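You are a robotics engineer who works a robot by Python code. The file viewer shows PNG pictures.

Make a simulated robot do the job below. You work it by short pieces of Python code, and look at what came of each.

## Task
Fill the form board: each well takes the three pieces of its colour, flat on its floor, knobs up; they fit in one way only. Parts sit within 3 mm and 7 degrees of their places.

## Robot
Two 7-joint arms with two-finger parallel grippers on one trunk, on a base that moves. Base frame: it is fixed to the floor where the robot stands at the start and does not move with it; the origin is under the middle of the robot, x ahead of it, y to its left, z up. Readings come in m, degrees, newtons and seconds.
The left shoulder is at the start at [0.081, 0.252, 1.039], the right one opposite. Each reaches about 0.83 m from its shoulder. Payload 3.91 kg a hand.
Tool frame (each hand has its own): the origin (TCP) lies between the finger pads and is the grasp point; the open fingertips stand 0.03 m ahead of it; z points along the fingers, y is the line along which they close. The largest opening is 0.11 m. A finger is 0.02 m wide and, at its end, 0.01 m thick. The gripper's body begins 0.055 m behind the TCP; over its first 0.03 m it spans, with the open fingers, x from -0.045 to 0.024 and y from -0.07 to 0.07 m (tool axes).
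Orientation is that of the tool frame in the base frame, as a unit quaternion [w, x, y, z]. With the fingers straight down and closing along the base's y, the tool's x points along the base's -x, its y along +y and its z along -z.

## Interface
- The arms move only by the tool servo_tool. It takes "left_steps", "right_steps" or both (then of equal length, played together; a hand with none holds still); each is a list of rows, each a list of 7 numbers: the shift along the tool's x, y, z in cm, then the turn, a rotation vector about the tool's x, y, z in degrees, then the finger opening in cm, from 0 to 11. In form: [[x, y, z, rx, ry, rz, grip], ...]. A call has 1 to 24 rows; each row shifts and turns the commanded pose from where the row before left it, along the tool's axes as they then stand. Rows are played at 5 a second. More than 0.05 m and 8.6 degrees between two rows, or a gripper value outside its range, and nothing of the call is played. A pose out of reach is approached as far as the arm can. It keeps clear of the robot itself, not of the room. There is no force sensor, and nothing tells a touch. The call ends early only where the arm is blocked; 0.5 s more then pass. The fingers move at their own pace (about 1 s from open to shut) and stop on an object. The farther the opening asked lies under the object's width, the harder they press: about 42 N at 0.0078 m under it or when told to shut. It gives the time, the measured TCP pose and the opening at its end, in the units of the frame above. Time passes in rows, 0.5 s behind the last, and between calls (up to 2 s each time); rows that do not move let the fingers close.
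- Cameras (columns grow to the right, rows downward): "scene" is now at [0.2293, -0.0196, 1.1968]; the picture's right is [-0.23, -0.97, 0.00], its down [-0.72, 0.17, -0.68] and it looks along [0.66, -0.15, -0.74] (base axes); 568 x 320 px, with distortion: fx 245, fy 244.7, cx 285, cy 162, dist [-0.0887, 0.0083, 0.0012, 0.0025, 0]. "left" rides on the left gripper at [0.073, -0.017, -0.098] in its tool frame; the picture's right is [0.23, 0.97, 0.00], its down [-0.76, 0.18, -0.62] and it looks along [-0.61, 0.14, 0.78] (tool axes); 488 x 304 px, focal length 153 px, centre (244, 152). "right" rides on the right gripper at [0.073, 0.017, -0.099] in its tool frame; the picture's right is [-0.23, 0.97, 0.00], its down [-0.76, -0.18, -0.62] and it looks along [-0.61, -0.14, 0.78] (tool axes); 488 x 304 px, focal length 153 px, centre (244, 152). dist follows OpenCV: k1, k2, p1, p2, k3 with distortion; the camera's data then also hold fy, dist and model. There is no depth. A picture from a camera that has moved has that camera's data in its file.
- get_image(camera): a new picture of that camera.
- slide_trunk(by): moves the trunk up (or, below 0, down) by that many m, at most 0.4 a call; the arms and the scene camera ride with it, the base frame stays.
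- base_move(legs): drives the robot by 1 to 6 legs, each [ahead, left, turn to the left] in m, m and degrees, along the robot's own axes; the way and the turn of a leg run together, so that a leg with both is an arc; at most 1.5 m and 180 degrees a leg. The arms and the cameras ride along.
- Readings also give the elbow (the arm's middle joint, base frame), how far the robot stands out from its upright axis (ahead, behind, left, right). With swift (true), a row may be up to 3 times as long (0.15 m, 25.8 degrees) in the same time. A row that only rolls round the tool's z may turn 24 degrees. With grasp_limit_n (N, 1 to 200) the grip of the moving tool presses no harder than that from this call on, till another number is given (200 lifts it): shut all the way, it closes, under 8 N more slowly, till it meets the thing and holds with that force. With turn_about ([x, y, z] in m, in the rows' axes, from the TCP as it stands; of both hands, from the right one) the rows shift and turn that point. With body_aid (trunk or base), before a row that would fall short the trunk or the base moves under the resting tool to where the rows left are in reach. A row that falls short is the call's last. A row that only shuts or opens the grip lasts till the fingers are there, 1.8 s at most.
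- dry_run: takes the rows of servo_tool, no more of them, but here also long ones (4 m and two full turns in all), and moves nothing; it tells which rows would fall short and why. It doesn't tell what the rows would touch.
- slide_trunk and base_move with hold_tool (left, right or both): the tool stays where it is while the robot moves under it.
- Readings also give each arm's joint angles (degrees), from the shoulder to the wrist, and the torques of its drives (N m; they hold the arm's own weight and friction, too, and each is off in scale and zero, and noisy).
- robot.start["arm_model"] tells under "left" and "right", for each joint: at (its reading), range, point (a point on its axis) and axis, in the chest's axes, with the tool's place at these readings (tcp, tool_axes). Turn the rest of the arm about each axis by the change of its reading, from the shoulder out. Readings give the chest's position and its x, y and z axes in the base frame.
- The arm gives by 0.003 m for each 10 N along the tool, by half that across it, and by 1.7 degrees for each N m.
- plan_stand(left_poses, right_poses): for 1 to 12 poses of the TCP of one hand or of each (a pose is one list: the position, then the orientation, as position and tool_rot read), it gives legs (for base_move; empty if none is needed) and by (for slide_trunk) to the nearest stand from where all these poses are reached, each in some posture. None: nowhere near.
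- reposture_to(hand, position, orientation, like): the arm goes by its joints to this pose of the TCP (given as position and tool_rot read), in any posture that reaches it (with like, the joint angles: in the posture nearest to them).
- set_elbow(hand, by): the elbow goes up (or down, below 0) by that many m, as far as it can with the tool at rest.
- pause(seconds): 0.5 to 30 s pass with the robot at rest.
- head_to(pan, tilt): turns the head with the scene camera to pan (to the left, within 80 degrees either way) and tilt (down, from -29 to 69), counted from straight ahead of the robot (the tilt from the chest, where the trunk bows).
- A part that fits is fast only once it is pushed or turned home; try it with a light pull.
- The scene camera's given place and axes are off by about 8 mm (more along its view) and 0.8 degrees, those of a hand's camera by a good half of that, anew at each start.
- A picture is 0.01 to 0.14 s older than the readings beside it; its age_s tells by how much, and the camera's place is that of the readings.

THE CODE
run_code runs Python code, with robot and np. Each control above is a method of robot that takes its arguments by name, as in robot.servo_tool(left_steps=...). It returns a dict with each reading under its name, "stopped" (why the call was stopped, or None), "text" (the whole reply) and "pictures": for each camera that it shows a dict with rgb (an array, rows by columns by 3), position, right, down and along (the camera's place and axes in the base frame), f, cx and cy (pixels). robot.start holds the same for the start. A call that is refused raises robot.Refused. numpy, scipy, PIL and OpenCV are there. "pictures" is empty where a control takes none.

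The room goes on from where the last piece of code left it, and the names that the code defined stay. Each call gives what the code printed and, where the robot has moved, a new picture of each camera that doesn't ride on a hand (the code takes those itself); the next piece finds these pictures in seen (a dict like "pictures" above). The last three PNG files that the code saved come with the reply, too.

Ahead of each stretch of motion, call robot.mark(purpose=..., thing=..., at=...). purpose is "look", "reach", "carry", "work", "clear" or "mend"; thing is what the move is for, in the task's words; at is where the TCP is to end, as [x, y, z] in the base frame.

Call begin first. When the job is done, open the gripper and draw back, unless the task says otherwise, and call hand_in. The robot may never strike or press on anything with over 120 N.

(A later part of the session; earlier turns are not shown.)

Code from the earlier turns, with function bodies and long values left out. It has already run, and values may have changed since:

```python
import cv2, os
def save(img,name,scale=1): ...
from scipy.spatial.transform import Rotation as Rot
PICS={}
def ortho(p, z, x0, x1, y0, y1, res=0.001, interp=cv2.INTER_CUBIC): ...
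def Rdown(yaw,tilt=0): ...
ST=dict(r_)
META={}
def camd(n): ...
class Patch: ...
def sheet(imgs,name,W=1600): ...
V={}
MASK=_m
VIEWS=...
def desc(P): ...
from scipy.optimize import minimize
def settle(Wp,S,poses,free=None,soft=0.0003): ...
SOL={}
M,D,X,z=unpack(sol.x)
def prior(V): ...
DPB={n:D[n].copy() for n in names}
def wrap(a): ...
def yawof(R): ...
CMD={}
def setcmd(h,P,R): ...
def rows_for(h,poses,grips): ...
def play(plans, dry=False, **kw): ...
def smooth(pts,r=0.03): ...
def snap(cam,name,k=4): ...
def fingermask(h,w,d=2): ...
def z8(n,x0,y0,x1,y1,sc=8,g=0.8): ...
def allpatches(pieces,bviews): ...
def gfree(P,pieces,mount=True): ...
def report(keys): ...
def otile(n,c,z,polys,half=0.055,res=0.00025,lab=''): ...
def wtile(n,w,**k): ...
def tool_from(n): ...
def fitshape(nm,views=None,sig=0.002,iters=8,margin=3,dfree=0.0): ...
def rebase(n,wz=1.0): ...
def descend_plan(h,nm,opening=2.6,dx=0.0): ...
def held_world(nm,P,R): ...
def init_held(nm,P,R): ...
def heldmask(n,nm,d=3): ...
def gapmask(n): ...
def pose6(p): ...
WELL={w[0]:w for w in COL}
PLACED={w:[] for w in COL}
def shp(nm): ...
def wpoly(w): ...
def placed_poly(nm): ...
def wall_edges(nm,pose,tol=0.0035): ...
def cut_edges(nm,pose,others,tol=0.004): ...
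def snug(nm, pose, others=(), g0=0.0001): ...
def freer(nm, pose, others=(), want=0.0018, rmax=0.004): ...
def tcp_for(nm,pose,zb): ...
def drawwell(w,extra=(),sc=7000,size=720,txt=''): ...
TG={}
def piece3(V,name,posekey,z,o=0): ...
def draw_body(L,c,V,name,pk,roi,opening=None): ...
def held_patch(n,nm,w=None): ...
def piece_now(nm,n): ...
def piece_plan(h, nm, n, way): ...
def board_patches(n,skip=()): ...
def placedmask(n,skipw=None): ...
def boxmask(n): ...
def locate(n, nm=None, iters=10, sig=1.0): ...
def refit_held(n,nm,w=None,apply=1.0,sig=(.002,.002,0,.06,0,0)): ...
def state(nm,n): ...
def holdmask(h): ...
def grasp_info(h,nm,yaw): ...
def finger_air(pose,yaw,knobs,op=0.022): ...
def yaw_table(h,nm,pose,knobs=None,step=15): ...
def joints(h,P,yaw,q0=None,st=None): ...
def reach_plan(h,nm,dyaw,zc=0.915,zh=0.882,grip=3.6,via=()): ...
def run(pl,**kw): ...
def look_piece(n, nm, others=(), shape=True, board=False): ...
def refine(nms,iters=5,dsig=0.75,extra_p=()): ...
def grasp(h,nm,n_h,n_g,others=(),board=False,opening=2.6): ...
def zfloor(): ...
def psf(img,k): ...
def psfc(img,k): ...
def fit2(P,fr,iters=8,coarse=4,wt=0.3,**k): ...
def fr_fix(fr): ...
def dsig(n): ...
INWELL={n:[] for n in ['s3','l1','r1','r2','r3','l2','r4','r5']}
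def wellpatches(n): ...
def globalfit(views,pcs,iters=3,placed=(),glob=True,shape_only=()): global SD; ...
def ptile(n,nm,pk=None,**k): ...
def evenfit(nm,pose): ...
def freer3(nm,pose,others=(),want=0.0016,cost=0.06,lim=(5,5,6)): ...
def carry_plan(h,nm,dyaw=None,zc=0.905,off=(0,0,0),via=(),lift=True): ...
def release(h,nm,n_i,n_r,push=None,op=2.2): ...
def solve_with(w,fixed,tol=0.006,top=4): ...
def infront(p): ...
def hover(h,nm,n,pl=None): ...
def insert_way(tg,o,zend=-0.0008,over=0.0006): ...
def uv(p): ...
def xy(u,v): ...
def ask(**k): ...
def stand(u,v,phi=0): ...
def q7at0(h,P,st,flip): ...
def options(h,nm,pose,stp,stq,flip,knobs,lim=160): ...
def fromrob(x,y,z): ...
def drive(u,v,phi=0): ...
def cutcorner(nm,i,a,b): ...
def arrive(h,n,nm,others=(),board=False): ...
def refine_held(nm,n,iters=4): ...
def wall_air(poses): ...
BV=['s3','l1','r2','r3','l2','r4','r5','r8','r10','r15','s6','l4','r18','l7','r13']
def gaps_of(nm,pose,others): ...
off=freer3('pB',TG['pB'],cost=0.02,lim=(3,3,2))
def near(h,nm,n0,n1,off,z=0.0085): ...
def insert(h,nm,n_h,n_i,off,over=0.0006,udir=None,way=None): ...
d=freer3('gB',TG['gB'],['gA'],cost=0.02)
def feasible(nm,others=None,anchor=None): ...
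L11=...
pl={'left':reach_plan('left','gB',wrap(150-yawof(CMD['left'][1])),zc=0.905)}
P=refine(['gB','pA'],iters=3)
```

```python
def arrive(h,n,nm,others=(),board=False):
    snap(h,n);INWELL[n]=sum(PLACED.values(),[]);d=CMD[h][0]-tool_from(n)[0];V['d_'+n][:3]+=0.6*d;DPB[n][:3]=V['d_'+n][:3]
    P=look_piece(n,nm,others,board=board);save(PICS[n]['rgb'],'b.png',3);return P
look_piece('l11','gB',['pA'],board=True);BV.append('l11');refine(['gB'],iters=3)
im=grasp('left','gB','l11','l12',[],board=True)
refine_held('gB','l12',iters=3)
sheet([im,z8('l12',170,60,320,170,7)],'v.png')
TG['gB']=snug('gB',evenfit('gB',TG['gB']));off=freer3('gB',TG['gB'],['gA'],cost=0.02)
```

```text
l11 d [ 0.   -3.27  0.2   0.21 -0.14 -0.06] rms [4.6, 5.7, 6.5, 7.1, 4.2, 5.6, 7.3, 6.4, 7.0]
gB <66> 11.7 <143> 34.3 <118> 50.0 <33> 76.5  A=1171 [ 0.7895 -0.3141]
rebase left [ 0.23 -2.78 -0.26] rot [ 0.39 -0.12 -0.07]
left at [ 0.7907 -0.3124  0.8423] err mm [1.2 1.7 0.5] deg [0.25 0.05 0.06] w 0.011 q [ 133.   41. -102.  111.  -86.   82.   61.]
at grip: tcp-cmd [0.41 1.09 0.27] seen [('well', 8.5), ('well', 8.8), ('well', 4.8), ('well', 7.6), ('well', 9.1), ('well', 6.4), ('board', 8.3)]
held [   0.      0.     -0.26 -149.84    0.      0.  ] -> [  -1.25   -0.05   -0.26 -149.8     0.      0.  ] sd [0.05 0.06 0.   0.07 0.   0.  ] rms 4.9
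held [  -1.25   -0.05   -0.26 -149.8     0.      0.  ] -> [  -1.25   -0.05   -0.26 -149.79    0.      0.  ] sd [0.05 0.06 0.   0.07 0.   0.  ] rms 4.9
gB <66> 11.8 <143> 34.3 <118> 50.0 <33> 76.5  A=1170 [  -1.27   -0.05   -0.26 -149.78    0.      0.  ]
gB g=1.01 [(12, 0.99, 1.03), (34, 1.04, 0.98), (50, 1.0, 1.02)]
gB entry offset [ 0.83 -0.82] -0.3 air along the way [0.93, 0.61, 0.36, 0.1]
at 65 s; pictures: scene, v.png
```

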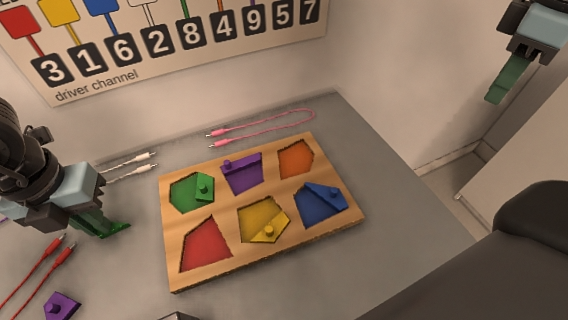

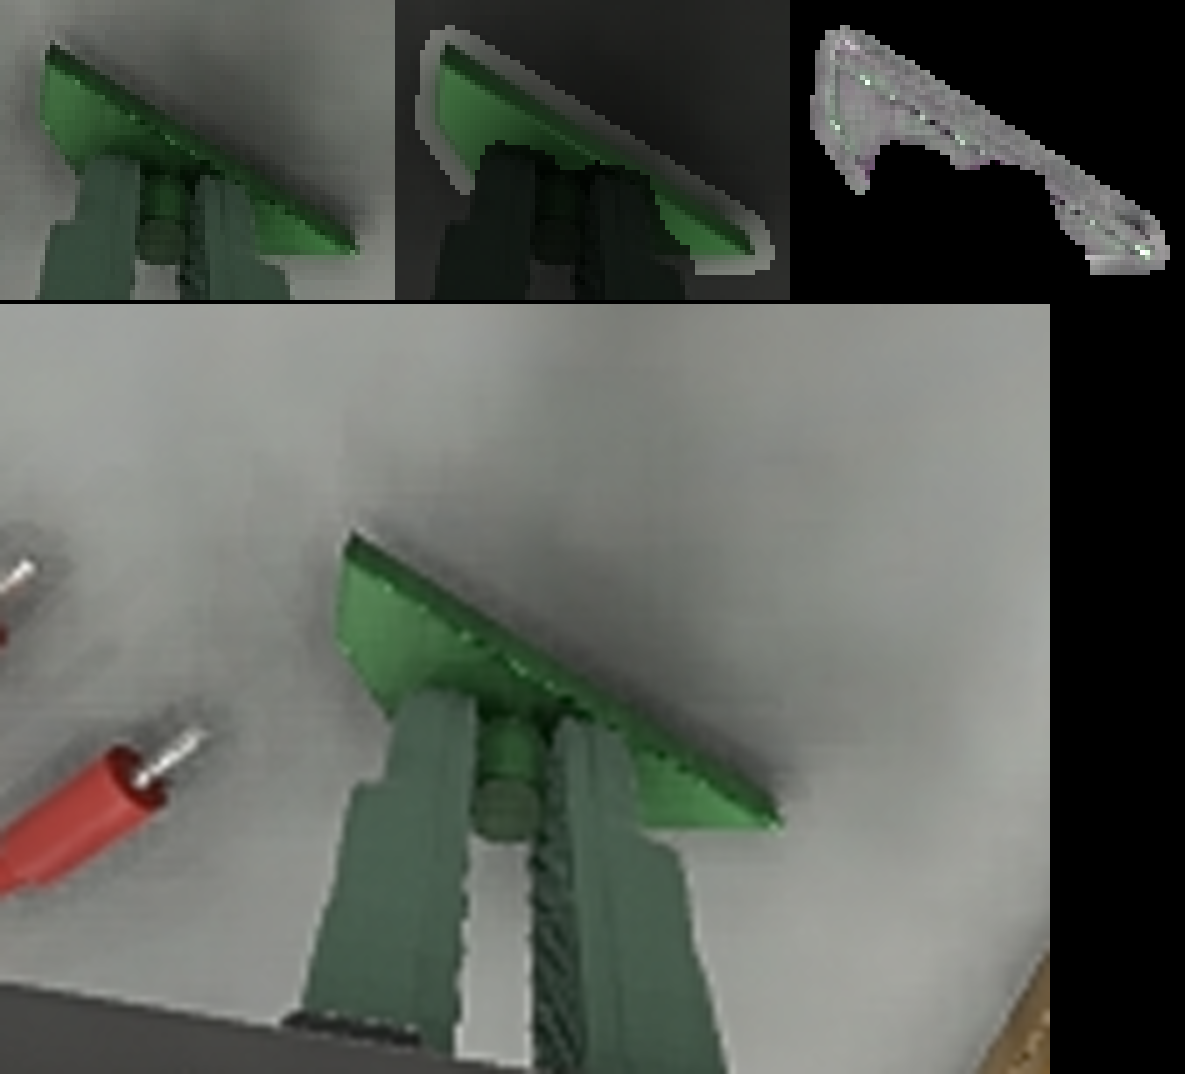

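```python
rebase('l12',wz=0.7)
robot.mark(purpose="carry",thing="green piece",at=[float(v) for v in tcp_for('gB',TG['gB'],zfloor())[0]])
pl={'left':carry_plan('left','gB',off=off)};print(wall_air(pl['left'][0]))
P=hover('left','gB','l13',pl)
snap('scene','s7');INWELL['s7']=sum(PLACED.values(),[]);MASK['s7']=boxmask('s7')
Q=[p for p in wellpatches('s7') if p.w in('yellow','blue','orange','red')]
fit2(Q,{'d_s7':(DPB['s7'],dsig('s7')*1.5)},coarse=4)
q=Patch('s7','piece',items=[('pA','p_pA')]);keep=V['p_pA'].copy();fit2([q],{'p_pA':(None,[.003,.003,0,0,0,0])});print('pA against board',pose6(V['p_pA']-keep));V['p_pA']=keep
b=(0.66,0.86,-0.80,-0.50);A=ortho(camd('s6'),0.802,*b,0.0005).astype(np.float32).mean(2);B_=ortho(camd('s7'),0.802,*b,0.0005).astype(np.float32).mean(2)
print('cable shift px',cv2.phaseCorrelate(A[150:330,300:520].copy(),B_[150:330,300:520].copy(),cv2.createHanningWindow((220,180),cv2.CV_32F)))
```

```text
rebase left [0.41 1.09 0.27] rot [ 0.33  0.05 -0.08]
(0.051, 0.978)
8 rows
left at [ 0.7171 -0.4331  0.8675] err mm [-0.4  2.4 -0.6] deg [ 0.47 -0.03  0.31] w 0.011 q [133.  19. -98. 104. -82.  84.  70.]
l13 d [ 0.   -1.55  0.53  0.15 -0.06 -0.09] sd [0.04 0.08 0.07 0.02 0.01 0.01] rms ['g6.6', 'p6.2', 'o5.0', 'y5.8', 'b5.5', 'b4.0']
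held [  -1.27   -0.05   -0.26 -149.78    0.      0.  ] -> [  -1.45   -0.1    -0.26 -149.87    0.      0.  ] sd [0.05 0.06 0.   0.09 0.   0.  ] rms 6.0
gB from target mm [ 0.45 -0.76] deg -0.11 above floor 14.36 tilt [-0.02 -0.64] gaps [0.73 0.82 0.88 1.02 1.05] tcp-cmd [-0.39 -0.42  0.37]
pA against board [-0.59 -0.36  0.    0.    0.    0.  ]
cable shift px ((-16.90353308769531, -6.94075105794046), 0.09778840279284819)
at 67 s; pictures: scene, v.png, b.png
```

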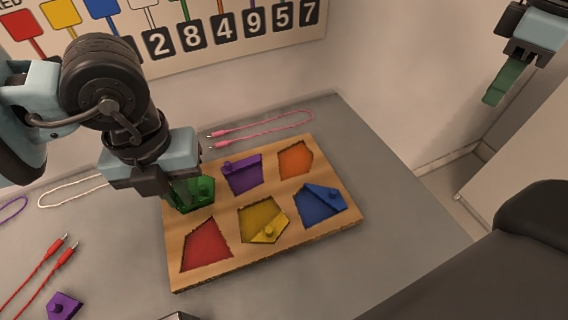

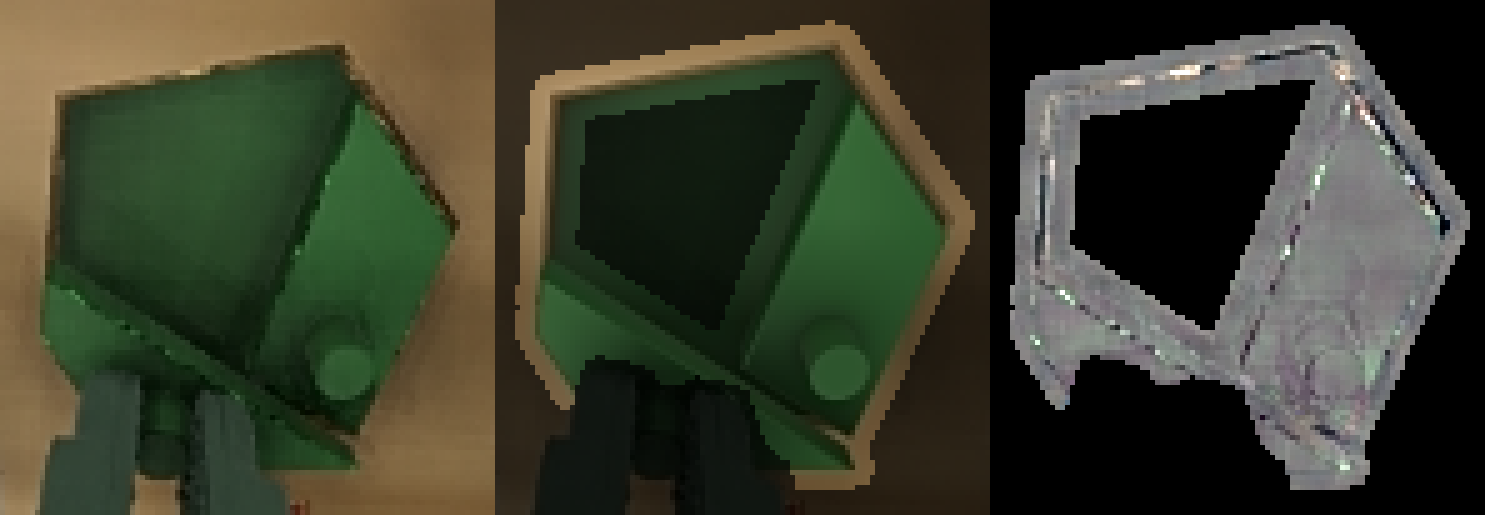

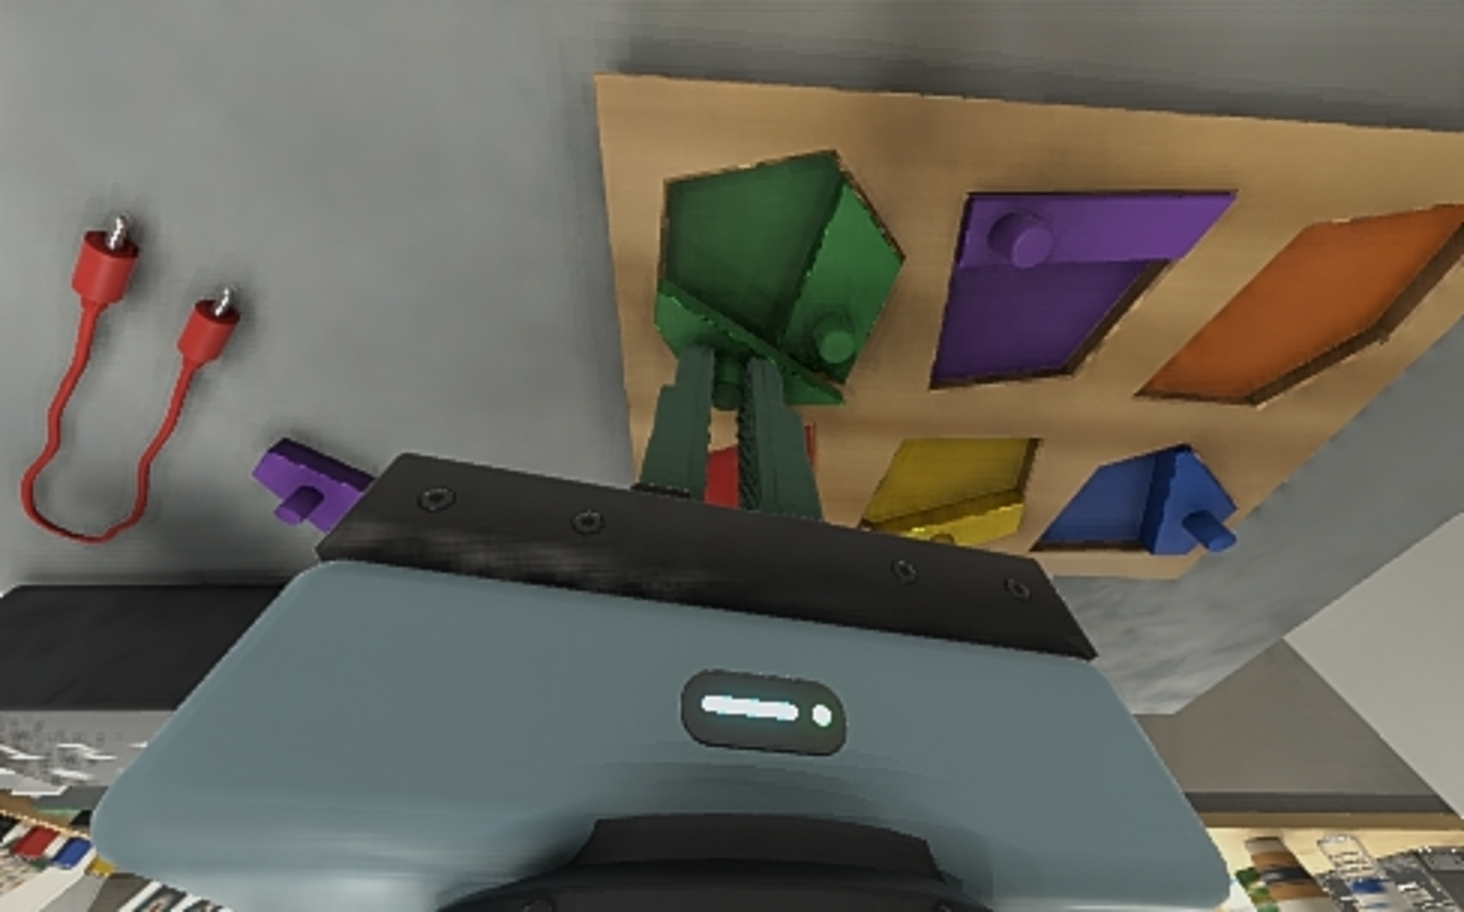

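```python
def seat(h,nm,n_h,n_i,n_r,off,thing,tol=0.0012,**k):
    p,z=insert(h,nm,n_h,n_i,off,**k)
    if z<0.0016 and np.linalg.norm(p[:2]-TG[nm][:2])<tol:
        robot.mark(purpose="clear",thing=thing,at=[float(TG[nm][0]),float(TG[nm][1]),0.91]);release(h,nm,n_i,n_r);return True
    print('NOT RELEASED');return False
V['p_hgB'][0]=-0.00135
seat('left','gB','l13','l14','l15',off,'green piece',over=0.0005)
```

```text
left at [ 0.7161 -0.434   0.8536] err mm [-0.5  0.4  0.7] deg [ 0.29 -0.21  0.21] w 0.011 q [ 133.   19. -100.  104.  -83.   81.   71.]
l14 d [ 0.23 -0.73  0.69  0.04 -0.04 -0.11] sd [0.04 0.07 0.06 0.02 0.01 0.01] rms ['g5.8', 'p6.8', 'o4.6', 'y5.9', 'b5.8', 'b4.3']
held [  -1.35   -0.05   -0.26 -149.78    0.      0.  ] -> [  -1.17   -0.57   -0.26 -150.28    0.      0.  ] sd [0.06 0.07 0.   0.09 0.   0.  ] rms 5.9
gB from target mm [ 0.11 -0.44] deg -0.03 above floor -0.13 tilt [-0.16 -0.27] gaps [0.34 0.37 0.54 0.64 1.15] tcp-cmd [-0.04 -0.93  1.03]
left at [ 0.7159 -0.433   0.8531] err mm [-0.7  1.4  0.2] deg [ 0.07 -0.14 -0.16] w 0.0216 q [ 133.   19. -100.  104.  -83.   81.   70.]
l15 d [-0.69  0.68 -0.18  0.07 -0.07 -0.  ] sd [0.04 0.07 0.06 0.02 0.01 0.01] rms ['g5.5', 'p6.2', 'o4.3', 'r5.0', 'y6.0', 'b5.7', 'b4.0']
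let go: moved [ 0.07 -0.01  0.    0.    0.    0.  ] from target [ 0.17 -0.45] -0.03 gaps [0.41 0.43 0.56 0.65 1.12 1.15] tcp moved [-0.56  0.82 -0.22]
at 69 s; pictures: scene, v.png
```

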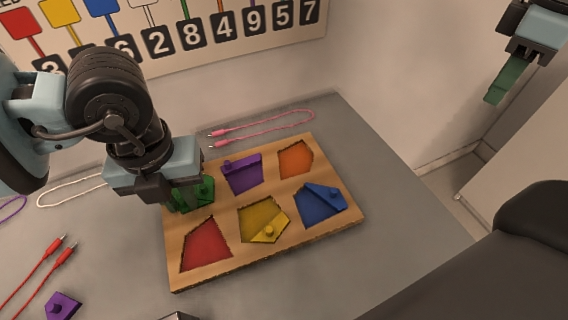

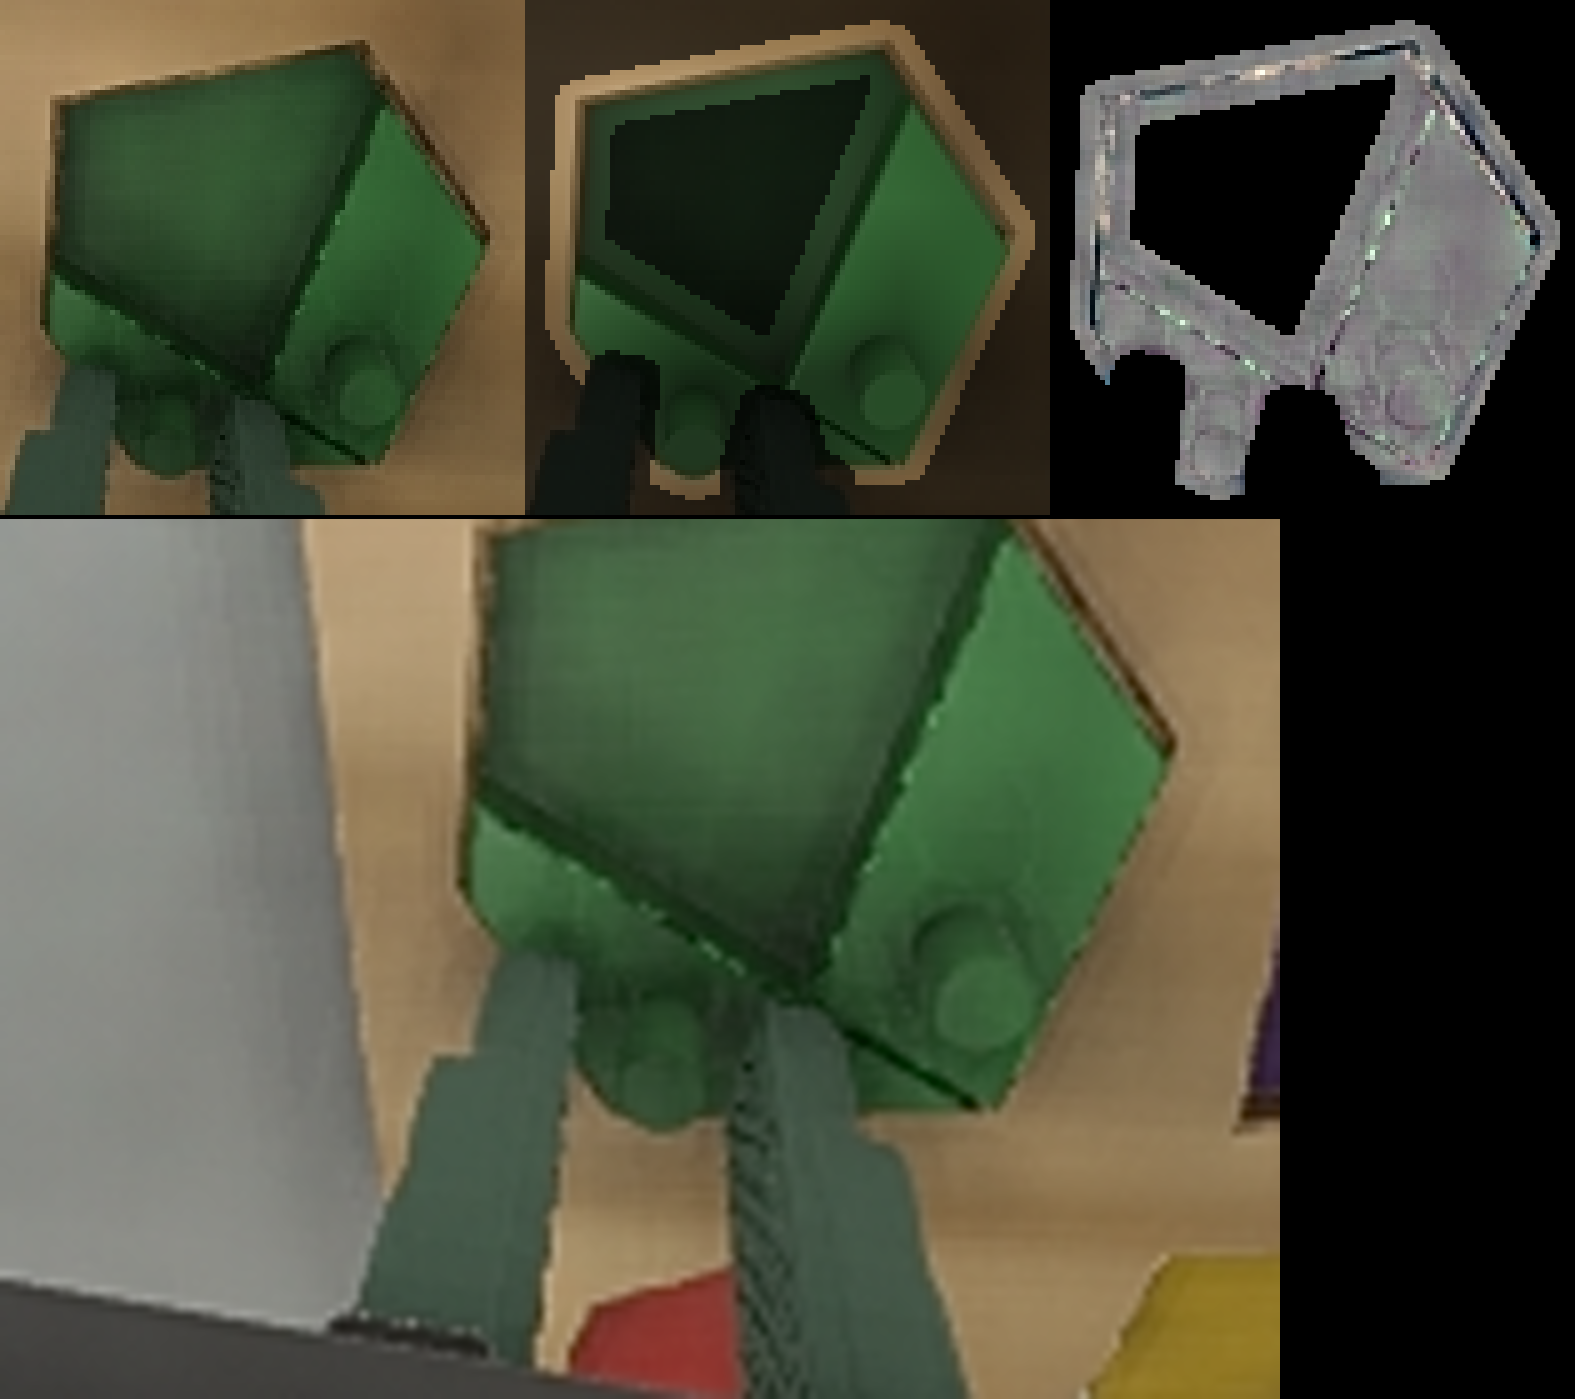

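```python
def insert_way(tg,o,zend=-0.0006,over=0.0006):
    if over is None: return [(tg+o,0.0125),(tg+o,0.0095),(tg+o,0.0065),(tg+o,0.0035),(tg+o,0.001),(tg+o,zend)]
    u=np.r_[o[:2]/np.linalg.norm(o[:2]),0]*over
    return [(tg+o,0.0105),(tg+o,0.0062),(tg+o,0.003),(tg+o*0.45,0.0018),(tg-u,0.001),(tg-u,zend)]
BOXUV=np.array([uv(X[k]) for k in [('P','boxFLtop'),('P','boxFRtop'),('T','boxNRb'),('T','boxNLb')]]);print(BOXUV)
def box_air(poses,rad=0.025,low=0.03):
    lo,hi=BOXUV.min(0),BOXUV.max(0);a=1
    for P,R in poses:
        q=uv(P);d=np.linalg.norm(np.maximum(np.maximum(lo-q,q-hi),0))
        a=min(a,max(d-rad,P[2]-low-0.877),max(d-0.10,P[2]+0.055-0.877))
    return round(a,3)
def level(h,n,k=0.6):
    R_=tool_from(n)[1];Rc=CMD[h][1];rv=Rot.from_matrix(R_@Rc.T).as_rotvec();rv[2]=0;CMD[h][1]=Rot.from_rotvec(rv*k).as_matrix()@Rc
rebase('l15',wz=0.7);level('left','l15')
robot.mark(purpose="reach",thing="orange piece",at=[float(v) for v in np.r_[V['p_oB'][:2],0.8415]])
pl={'left':reach_plan('left','oB',wrap(200-yawof(CMD['left'][1])),zc=0.925,via=[np.r_[xy(0.745,0.27),0.94]])};print(wall_air(pl['left'][0]),box_air(pl['left'][0]));run(pl)
P=arrive('left','l16','oB',['rA','oC'])
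sheet([p.view(4) for p in P if p.ok],'v.png')
```

```text
[[ 0.6555  0.324 ]
 [ 0.6636 -0.112 ]
 [ 0.5476 -0.1158]
 [ 0.5398  0.3231]]
rebase left [-0.6  -0.11  0.81] rot [ 0.15 -0.21 -0.24]
(0.073, 0.5) 0.026
20 rows
left at [0.7311 0.2109 0.8834] err mm [-3.1  2.1  1.4] deg [-0.02  0.11  0.28] w 0.0359 q [117. 120. -81. 110. -86.  92.  32.]
l16 d [-1.18 -0.45  1.06 -0.07  0.1   0.01] rms [6.4, 4.8]
at 74 s; pictures: scene, b.png, v.png
```

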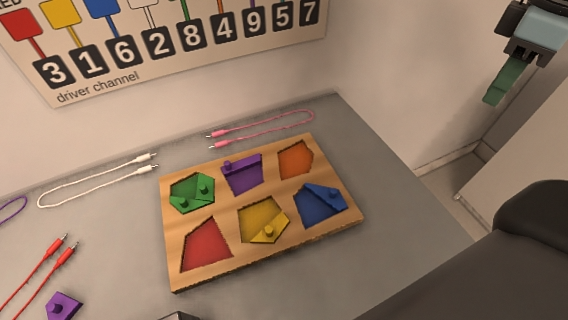

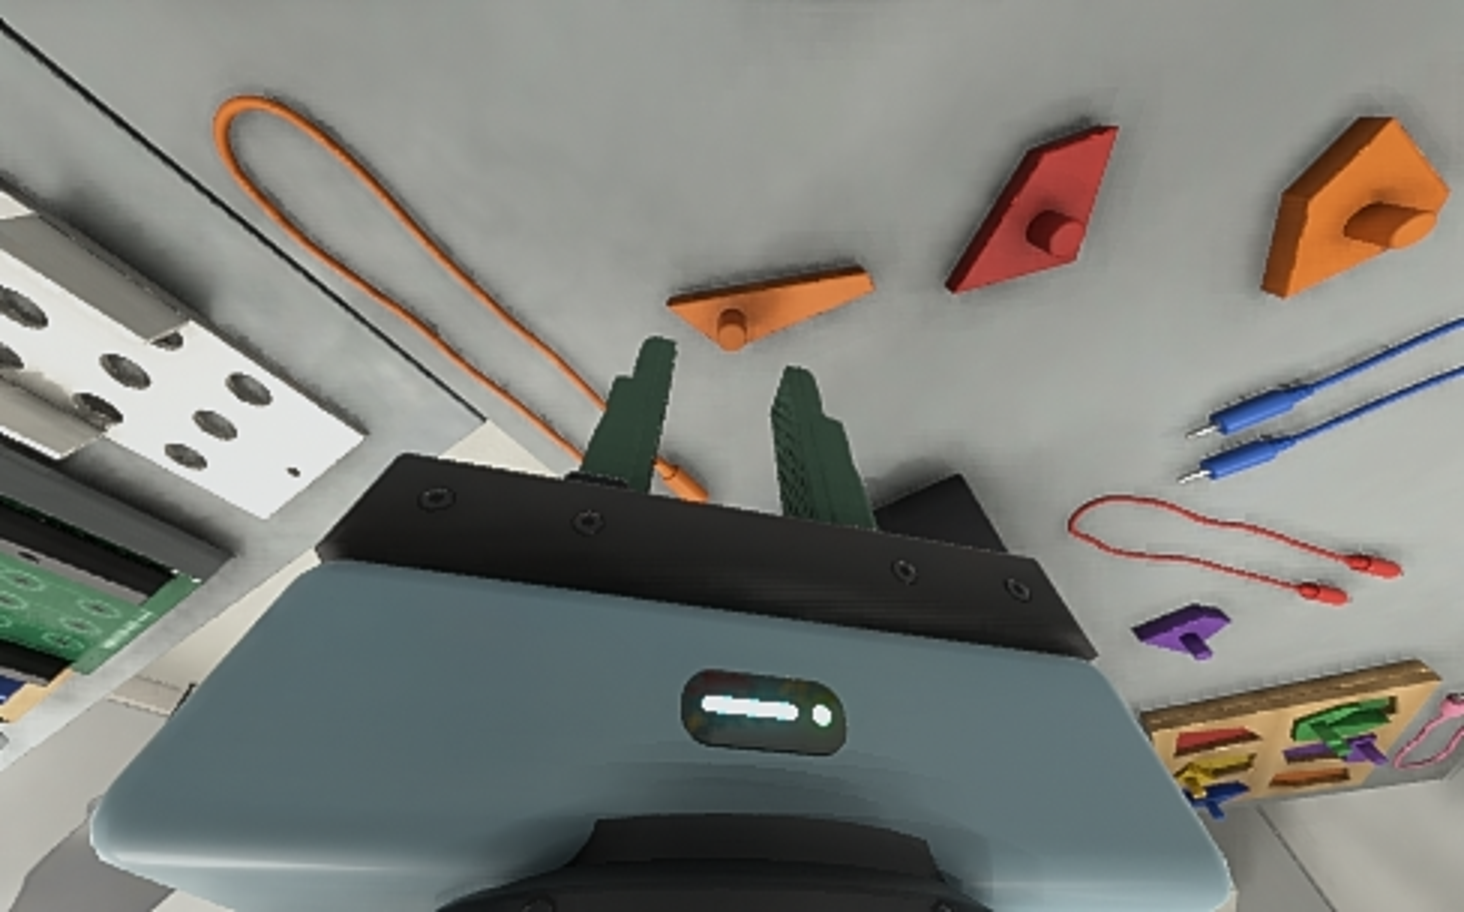

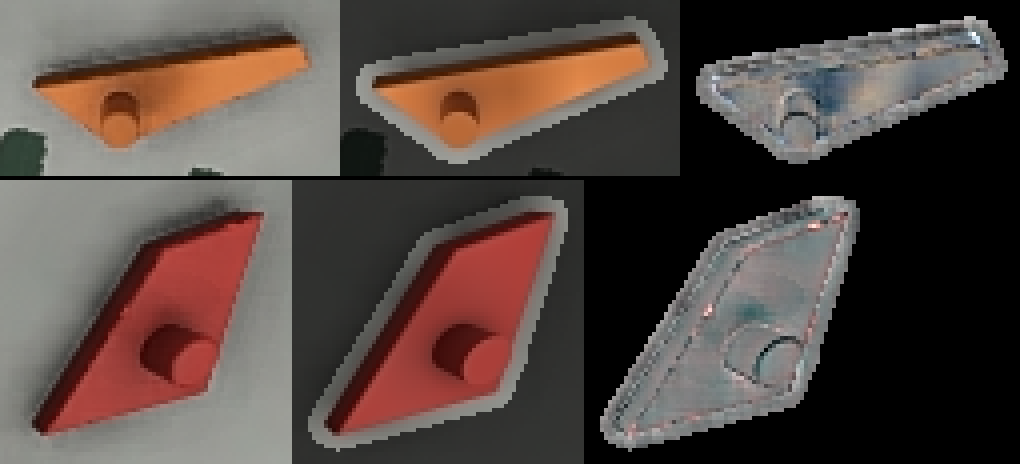

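```python
look_piece('l16','oB',['rA','oA','pA'])
for o in ['oB','rA','oA']: VIEWS[o]=[v for v in VIEWS[o] if v not in('s1','l1')]
P=refine(['oB','rA','oA'],iters=5)
im=grasp('left','oB','l16','l17',['rA','oA','pA'])
refine_held('oB','l17',iters=3)
sheet([im,z8('l17',190,60,340,170,7)],'v.png')
TG['oB']=snug('oB',evenfit('oB',TG['oB']));off=freer3('oB',TG['oB'],[],cost=0.04)
```

```text
l16 d [-1.69 -0.57  1.06 -0.05 -0.03  0.11] rms [6.5, 4.9, 5.5, 5.7]
oB <117> 64.2 <76> 8.4 <119> 79.1 <49> 31.7  A=1201 [0.7347 0.2078]
rA <127> 49.3 <55> 44.5 <98> 41.8 <79> 22.5  A=1362 [0.8268 0.1331]
oA <133> 39.5 <80> 41.8 <110> 13.3 <135> 44.0 <82> 24.8  A=1661 [0.8923 0.0388]
rebase left [-2.22 -0.61  1.16] rot [-0.16  0.11  0.22]
left at [0.7344 0.2094 0.8427] err mm [-0.3  1.6  0.9] deg [0.11 0.02 0.06] w 0.0109 q [117. 120. -89. 110. -88.  85.  33.]
at grip: tcp-cmd [ 0.5  -0.94  0.59] seen [('piece', 4.4), ('piece', 5.7), ('piece', 6.6)]
held [  0.     0.    -0.59 159.66   0.     0.  ] -> [  0.28  -0.19  -0.59 159.74   0.     0.  ] sd [0.03 0.04 0.   0.04 0.   0.  ] rms 5.1
held [  0.28  -0.19  -0.59 159.74   0.     0.  ] -> [  0.28  -0.2   -0.59 159.73   0.     0.  ] sd [0.03 0.04 0.   0.04 0.   0.  ] rms 5.1
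oB <117> 64.1 <77> 8.4 <118> 79.0 <49> 31.7  A=1200 [  0.27  -0.21  -0.59 159.73   0.     0.  ]
oB g=0.64 [(64, 0.64, 0.65), (8, 0.62, 0.67), (32, 0.65, 0.64)]
oB entry offset [-2.84 -3.64] -2.9 air along the way [1.66, 1.03, 0.56, 0.1]
at 76 s; pictures: scene, v.png
```

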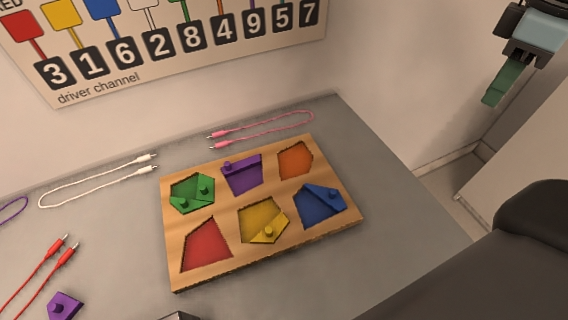

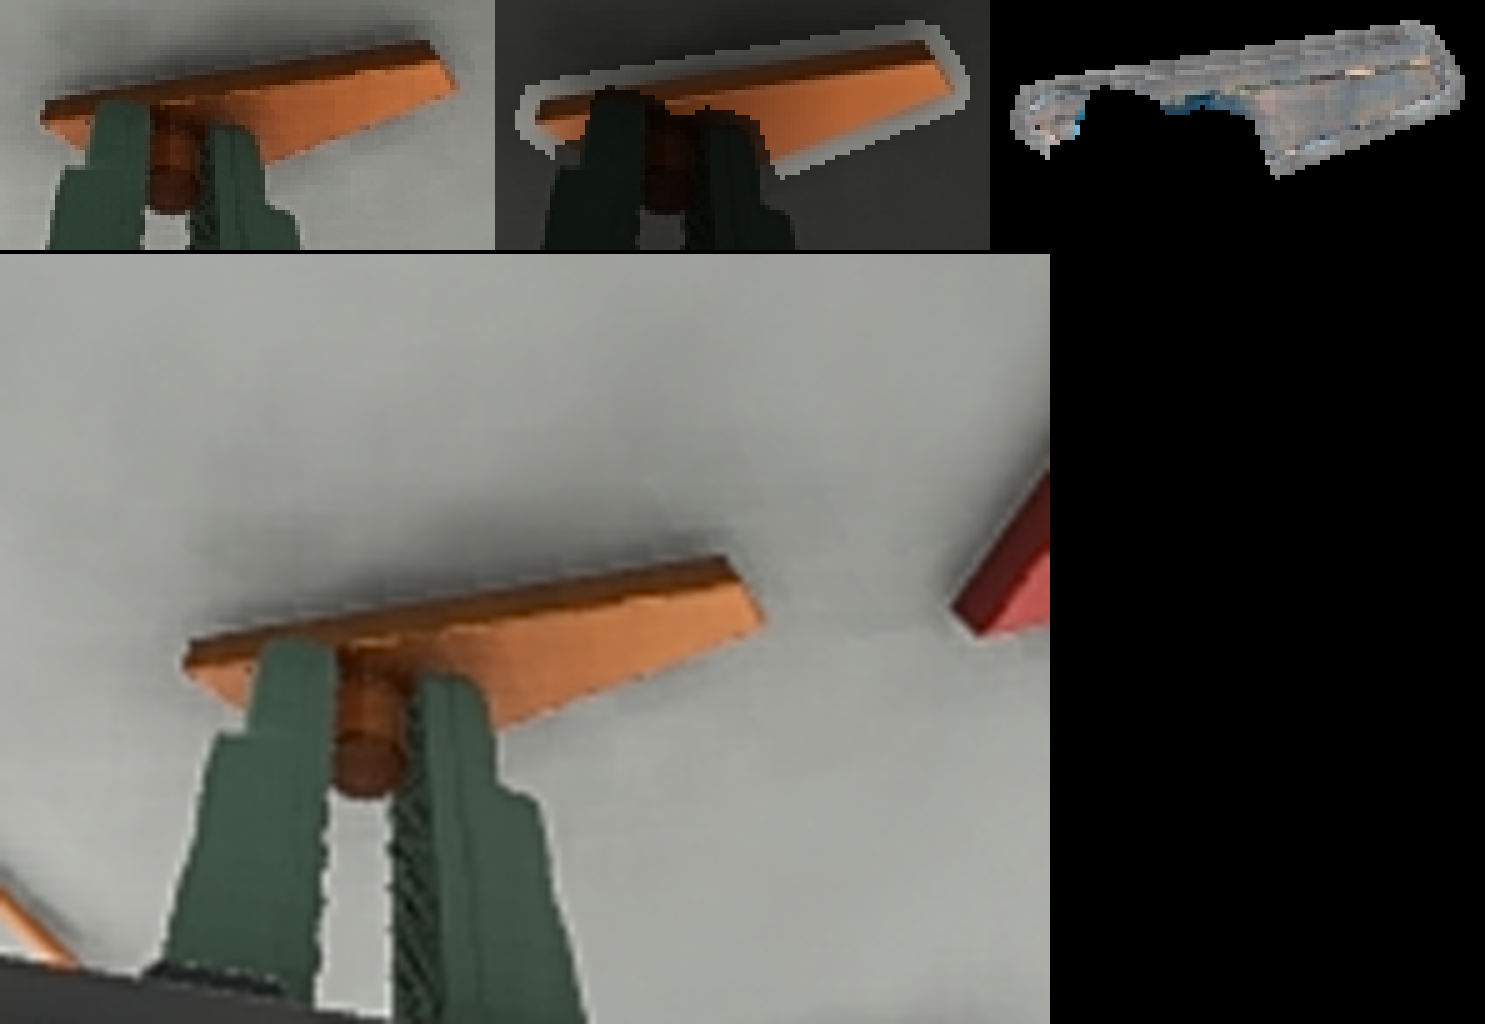

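```python
import inspect
rebase('l17',wz=0.7)
print(CMD['left'][0], yawof(CMD['left'][1]), TG['oB'], off, uv(CMD['left'][0]), uv(TG['oB']))
pl={'left':carry_plan('left','oB',dyaw=-189,off=off,zc=0.945,via=[np.r_[xy(0.745,0.27),0.955]])}
ps=pl['left'][0]
print(len(ps), wall_air(ps), box_air(ps,rad=0.06,low=0.043))
for P,R in ps: print(uv(P).round(3),round(P[2],3),round(yawof(R),1))
```

```text
rebase left [ 0.5  -0.94  0.59] rot [ 0.02 -0.09  0.12]
[0.7352 0.2068 0.8422] -159.659953691156 [ 0.6756 -0.6254  2.9982] [-0.0028 -0.0036 -0.0506] [0.605  0.4662] [ 0.8601 -0.3283]
28 (0.082, 0.501) 0.028
[0.605 0.466] 0.861 -159.7
[0.605 0.466] 0.891 -163.8
[0.606 0.465] 0.93 -169.9
[0.626 0.436] 0.946 -176.8
[0.65  0.403] 0.948 175.8
[0.674 0.37 ] 0.95 168.0
[0.697 0.337] 0.952 159.9
[0.72  0.305] 0.953 151.7
[0.741 0.273] 0.955 143.5
[0.751 0.237] 0.954 135.4
[0.758 0.201] 0.954 127.2
[0.765 0.165] 0.953 119.0
[0.771 0.13 ] 0.953 110.9
[0.778 0.095] 0.952 102.7
[0.785 0.06 ] 0.952 94.5
[0.791 0.024] 0.951 86.4
[ 0.798 -0.011] 0.95 78.2
[ 0.805 -0.048] 0.95 70.0
[ 0.812 -0.085] 0.949 61.9
[ 0.819 -0.123] 0.948 53.7
[ 0.826 -0.162] 0.948 45.5
[ 0.834 -0.202] 0.947 37.5
[ 0.841 -0.242] 0.946 29.9
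[ 0.849 -0.283] 0.946 22.8
[ 0.856 -0.322] 0.94 16.2
[ 0.858 -0.333] 0.907 10.7
[ 0.858 -0.333] 0.882 9.2
[ 0.858 -0.333] 0.868 9.2
at 76 s; pictures: none, as the robot has not moved
```

```python
robot.mark(purpose="carry",thing="orange piece",at=[float(TG['oB'][0]),float(TG['oB'][1]),0.853])
P=hover('left','oB','l18',pl)
```

```text
24 rows
left at [ 0.6809 -0.5754  0.943 ] err mm [-1.5  3.5 -2.8] deg [ 0.2   0.16 -0.21] w 0.0109 q [131.  -7. -82.  72. -85.  99. -55.]
Traceback (most recent call last):
  File "code77", line 2, in <module>
    P=hover('left','oB','l18',pl)
  File "code52", line 7, in hover
    if pl: run(pl)
           ~~~^^^^
RuntimeError: left hand would fall short: row 1, 2 (row 1: the arm would meet the robot's body; short by 0.014 m and 2.0 degrees; no clear posture reaches the last pose from here; it does with the base 0.1 m ahead and 0.0 to the left; it does with the tool turned by [-15.0, -2.0, 0.0] degrees about the base axes; with body_aid the robot looks for a place from which the rows are in reach)
at 81 s; pictures: scene
```

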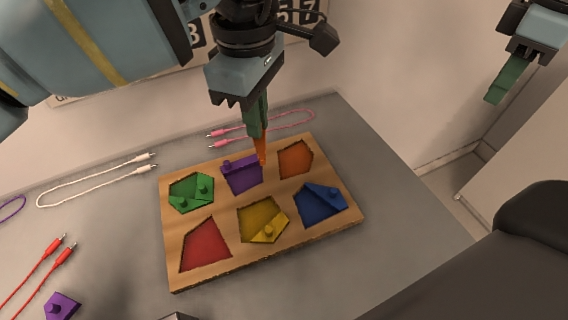

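```python
def pq(P,yaw):
    q=Rot.from_matrix(Rdown(yaw)).as_quat();return [float(x) for x in np.r_[P,q[3],q[:3]]]
Ph,yh=tcp_for('oB',TG['oB'],zfloor());print(Ph,yh)
print('oB',ask(left_poses=[pq(Ph,yh),pq(Ph+[0,0,0.06],yh)]))
print(robot.plan_stand(left_poses=[pq(Ph,yh),pq(Ph+[0,0,0.06],yh)])['text'])
for c in SOL:
    for i,l in enumerate('ABC'):
        p=SOL[c][i];print(c,l,uv(p).round(3),ask(left_poses=[pq(np.r_[p[:2],0.853],90),pq(np.r_[p[:2],0.92],90)]))
print(CMD['left'][0],yawof(CMD['left'][1]))
```

```text
[ 0.6753 -0.6252  0.8544] 12.058961224911577
oB u 0.367 v -0.164 phi -15 by 0.0
legs: [[0.0, 0.0, -15.0]]
by: 0.0
green A [ 0.841 -0.171] u 0.367 v -0.164 phi 0 by 0.0
green B [ 0.828 -0.137] u 0.367 v -0.164 phi 0 by 0.0
green C [ 0.865 -0.142] u 0.367 v -0.164 phi 0 by 0.0
purple A [ 0.844 -0.26 ] u 0.367 v -0.164 phi -15 by 0.0
purple B [ 0.87  -0.225] u 0.367 v -0.164 phi -15 by 0.0
purple C [ 0.845 -0.224] u 0.367 v -0.164 phi 0 by 0.0
orange A [ 0.85  -0.359] u 0.292 v -0.239 phi -30 by 0.0
orange B [ 0.86  -0.328] u 0.367 v -0.164 phi -15 by 0.0
orange C [ 0.822 -0.336] u 0.367 v -0.164 phi -15 by 0.0
red A [ 0.763 -0.161] u 0.367 v -0.164 phi 0 by 0.0
red B [ 0.737 -0.125] u 0.367 v -0.164 phi 0 by 0.0
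red C [ 0.733 -0.169] u 0.367 v -0.164 phi 0 by 0.0
yellow A [ 0.727 -0.243] u 0.367 v -0.164 phi 0 by 0.0
yellow B [ 0.749 -0.224] u 0.367 v -0.164 phi 0 by 0.0
yellow C [ 0.767 -0.254] u 0.367 v -0.164 phi 0 by 0.0
blue A [ 0.742 -0.361] u 0.367 v -0.164 phi -15 by 0.0
blue B [ 0.753 -0.32 ] u 0.367 v -0.164 phi 0 by 0.0
blue C [ 0.726 -0.336] u 0.367 v -0.164 phi -15 by 0.0
[ 0.6824 -0.5789  0.9458] 22.803345624878478
at 81 s; pictures: scene
```

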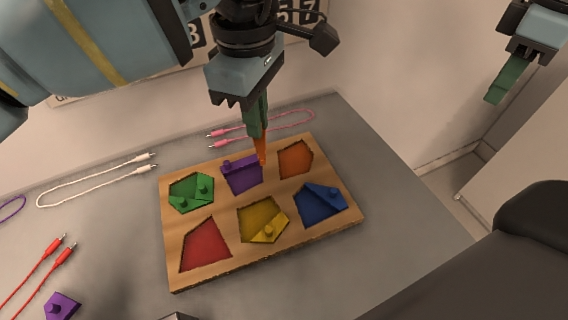

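```python
print([k for k in PICS if k[0]=='s'])
from PIL import Image
ims=[PICS[k]['rgb'] for k in PICS if k[0]=='s']
W=np.zeros((320*3,568*3,3),np.uint8)
for i,im in enumerate(ims[:9]): W[320*(i//3):320*(i//3+1),568*(i%3):568*(i%3+1)]=im
Image.fromarray(W).save('a.png')
save(seen['scene']['rgb'],'b.png',3)
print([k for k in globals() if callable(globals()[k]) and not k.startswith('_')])
```

```text
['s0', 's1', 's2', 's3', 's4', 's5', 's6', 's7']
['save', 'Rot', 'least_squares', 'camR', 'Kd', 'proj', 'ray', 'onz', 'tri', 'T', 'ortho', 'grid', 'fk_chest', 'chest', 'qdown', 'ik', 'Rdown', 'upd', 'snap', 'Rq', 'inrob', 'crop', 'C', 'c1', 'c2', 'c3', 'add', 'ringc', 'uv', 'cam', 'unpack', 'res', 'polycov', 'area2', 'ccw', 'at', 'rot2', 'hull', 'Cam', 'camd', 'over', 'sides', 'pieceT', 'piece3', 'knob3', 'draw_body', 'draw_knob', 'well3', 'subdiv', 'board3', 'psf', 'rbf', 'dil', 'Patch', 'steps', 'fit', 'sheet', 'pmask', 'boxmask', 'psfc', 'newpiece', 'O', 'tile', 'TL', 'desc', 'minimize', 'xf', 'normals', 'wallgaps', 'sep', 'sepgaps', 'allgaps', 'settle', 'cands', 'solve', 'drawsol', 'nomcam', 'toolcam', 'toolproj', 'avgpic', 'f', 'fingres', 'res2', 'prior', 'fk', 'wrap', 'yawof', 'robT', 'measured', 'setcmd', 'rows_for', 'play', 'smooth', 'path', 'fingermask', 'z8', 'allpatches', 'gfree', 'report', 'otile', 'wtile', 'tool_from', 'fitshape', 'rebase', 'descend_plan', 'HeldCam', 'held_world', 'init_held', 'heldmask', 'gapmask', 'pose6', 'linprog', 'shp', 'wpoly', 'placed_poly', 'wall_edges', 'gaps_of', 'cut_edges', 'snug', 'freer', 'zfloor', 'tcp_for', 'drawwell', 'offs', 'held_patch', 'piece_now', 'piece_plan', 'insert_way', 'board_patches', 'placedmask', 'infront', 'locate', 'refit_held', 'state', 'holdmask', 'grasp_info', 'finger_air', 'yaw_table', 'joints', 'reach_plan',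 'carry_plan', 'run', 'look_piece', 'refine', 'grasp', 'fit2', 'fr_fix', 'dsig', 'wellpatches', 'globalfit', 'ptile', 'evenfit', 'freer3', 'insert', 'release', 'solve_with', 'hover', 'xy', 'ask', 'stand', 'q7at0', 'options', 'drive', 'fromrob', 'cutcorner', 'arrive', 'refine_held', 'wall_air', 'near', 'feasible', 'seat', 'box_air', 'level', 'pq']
at 81 s; pictures: a.png, b.png
```

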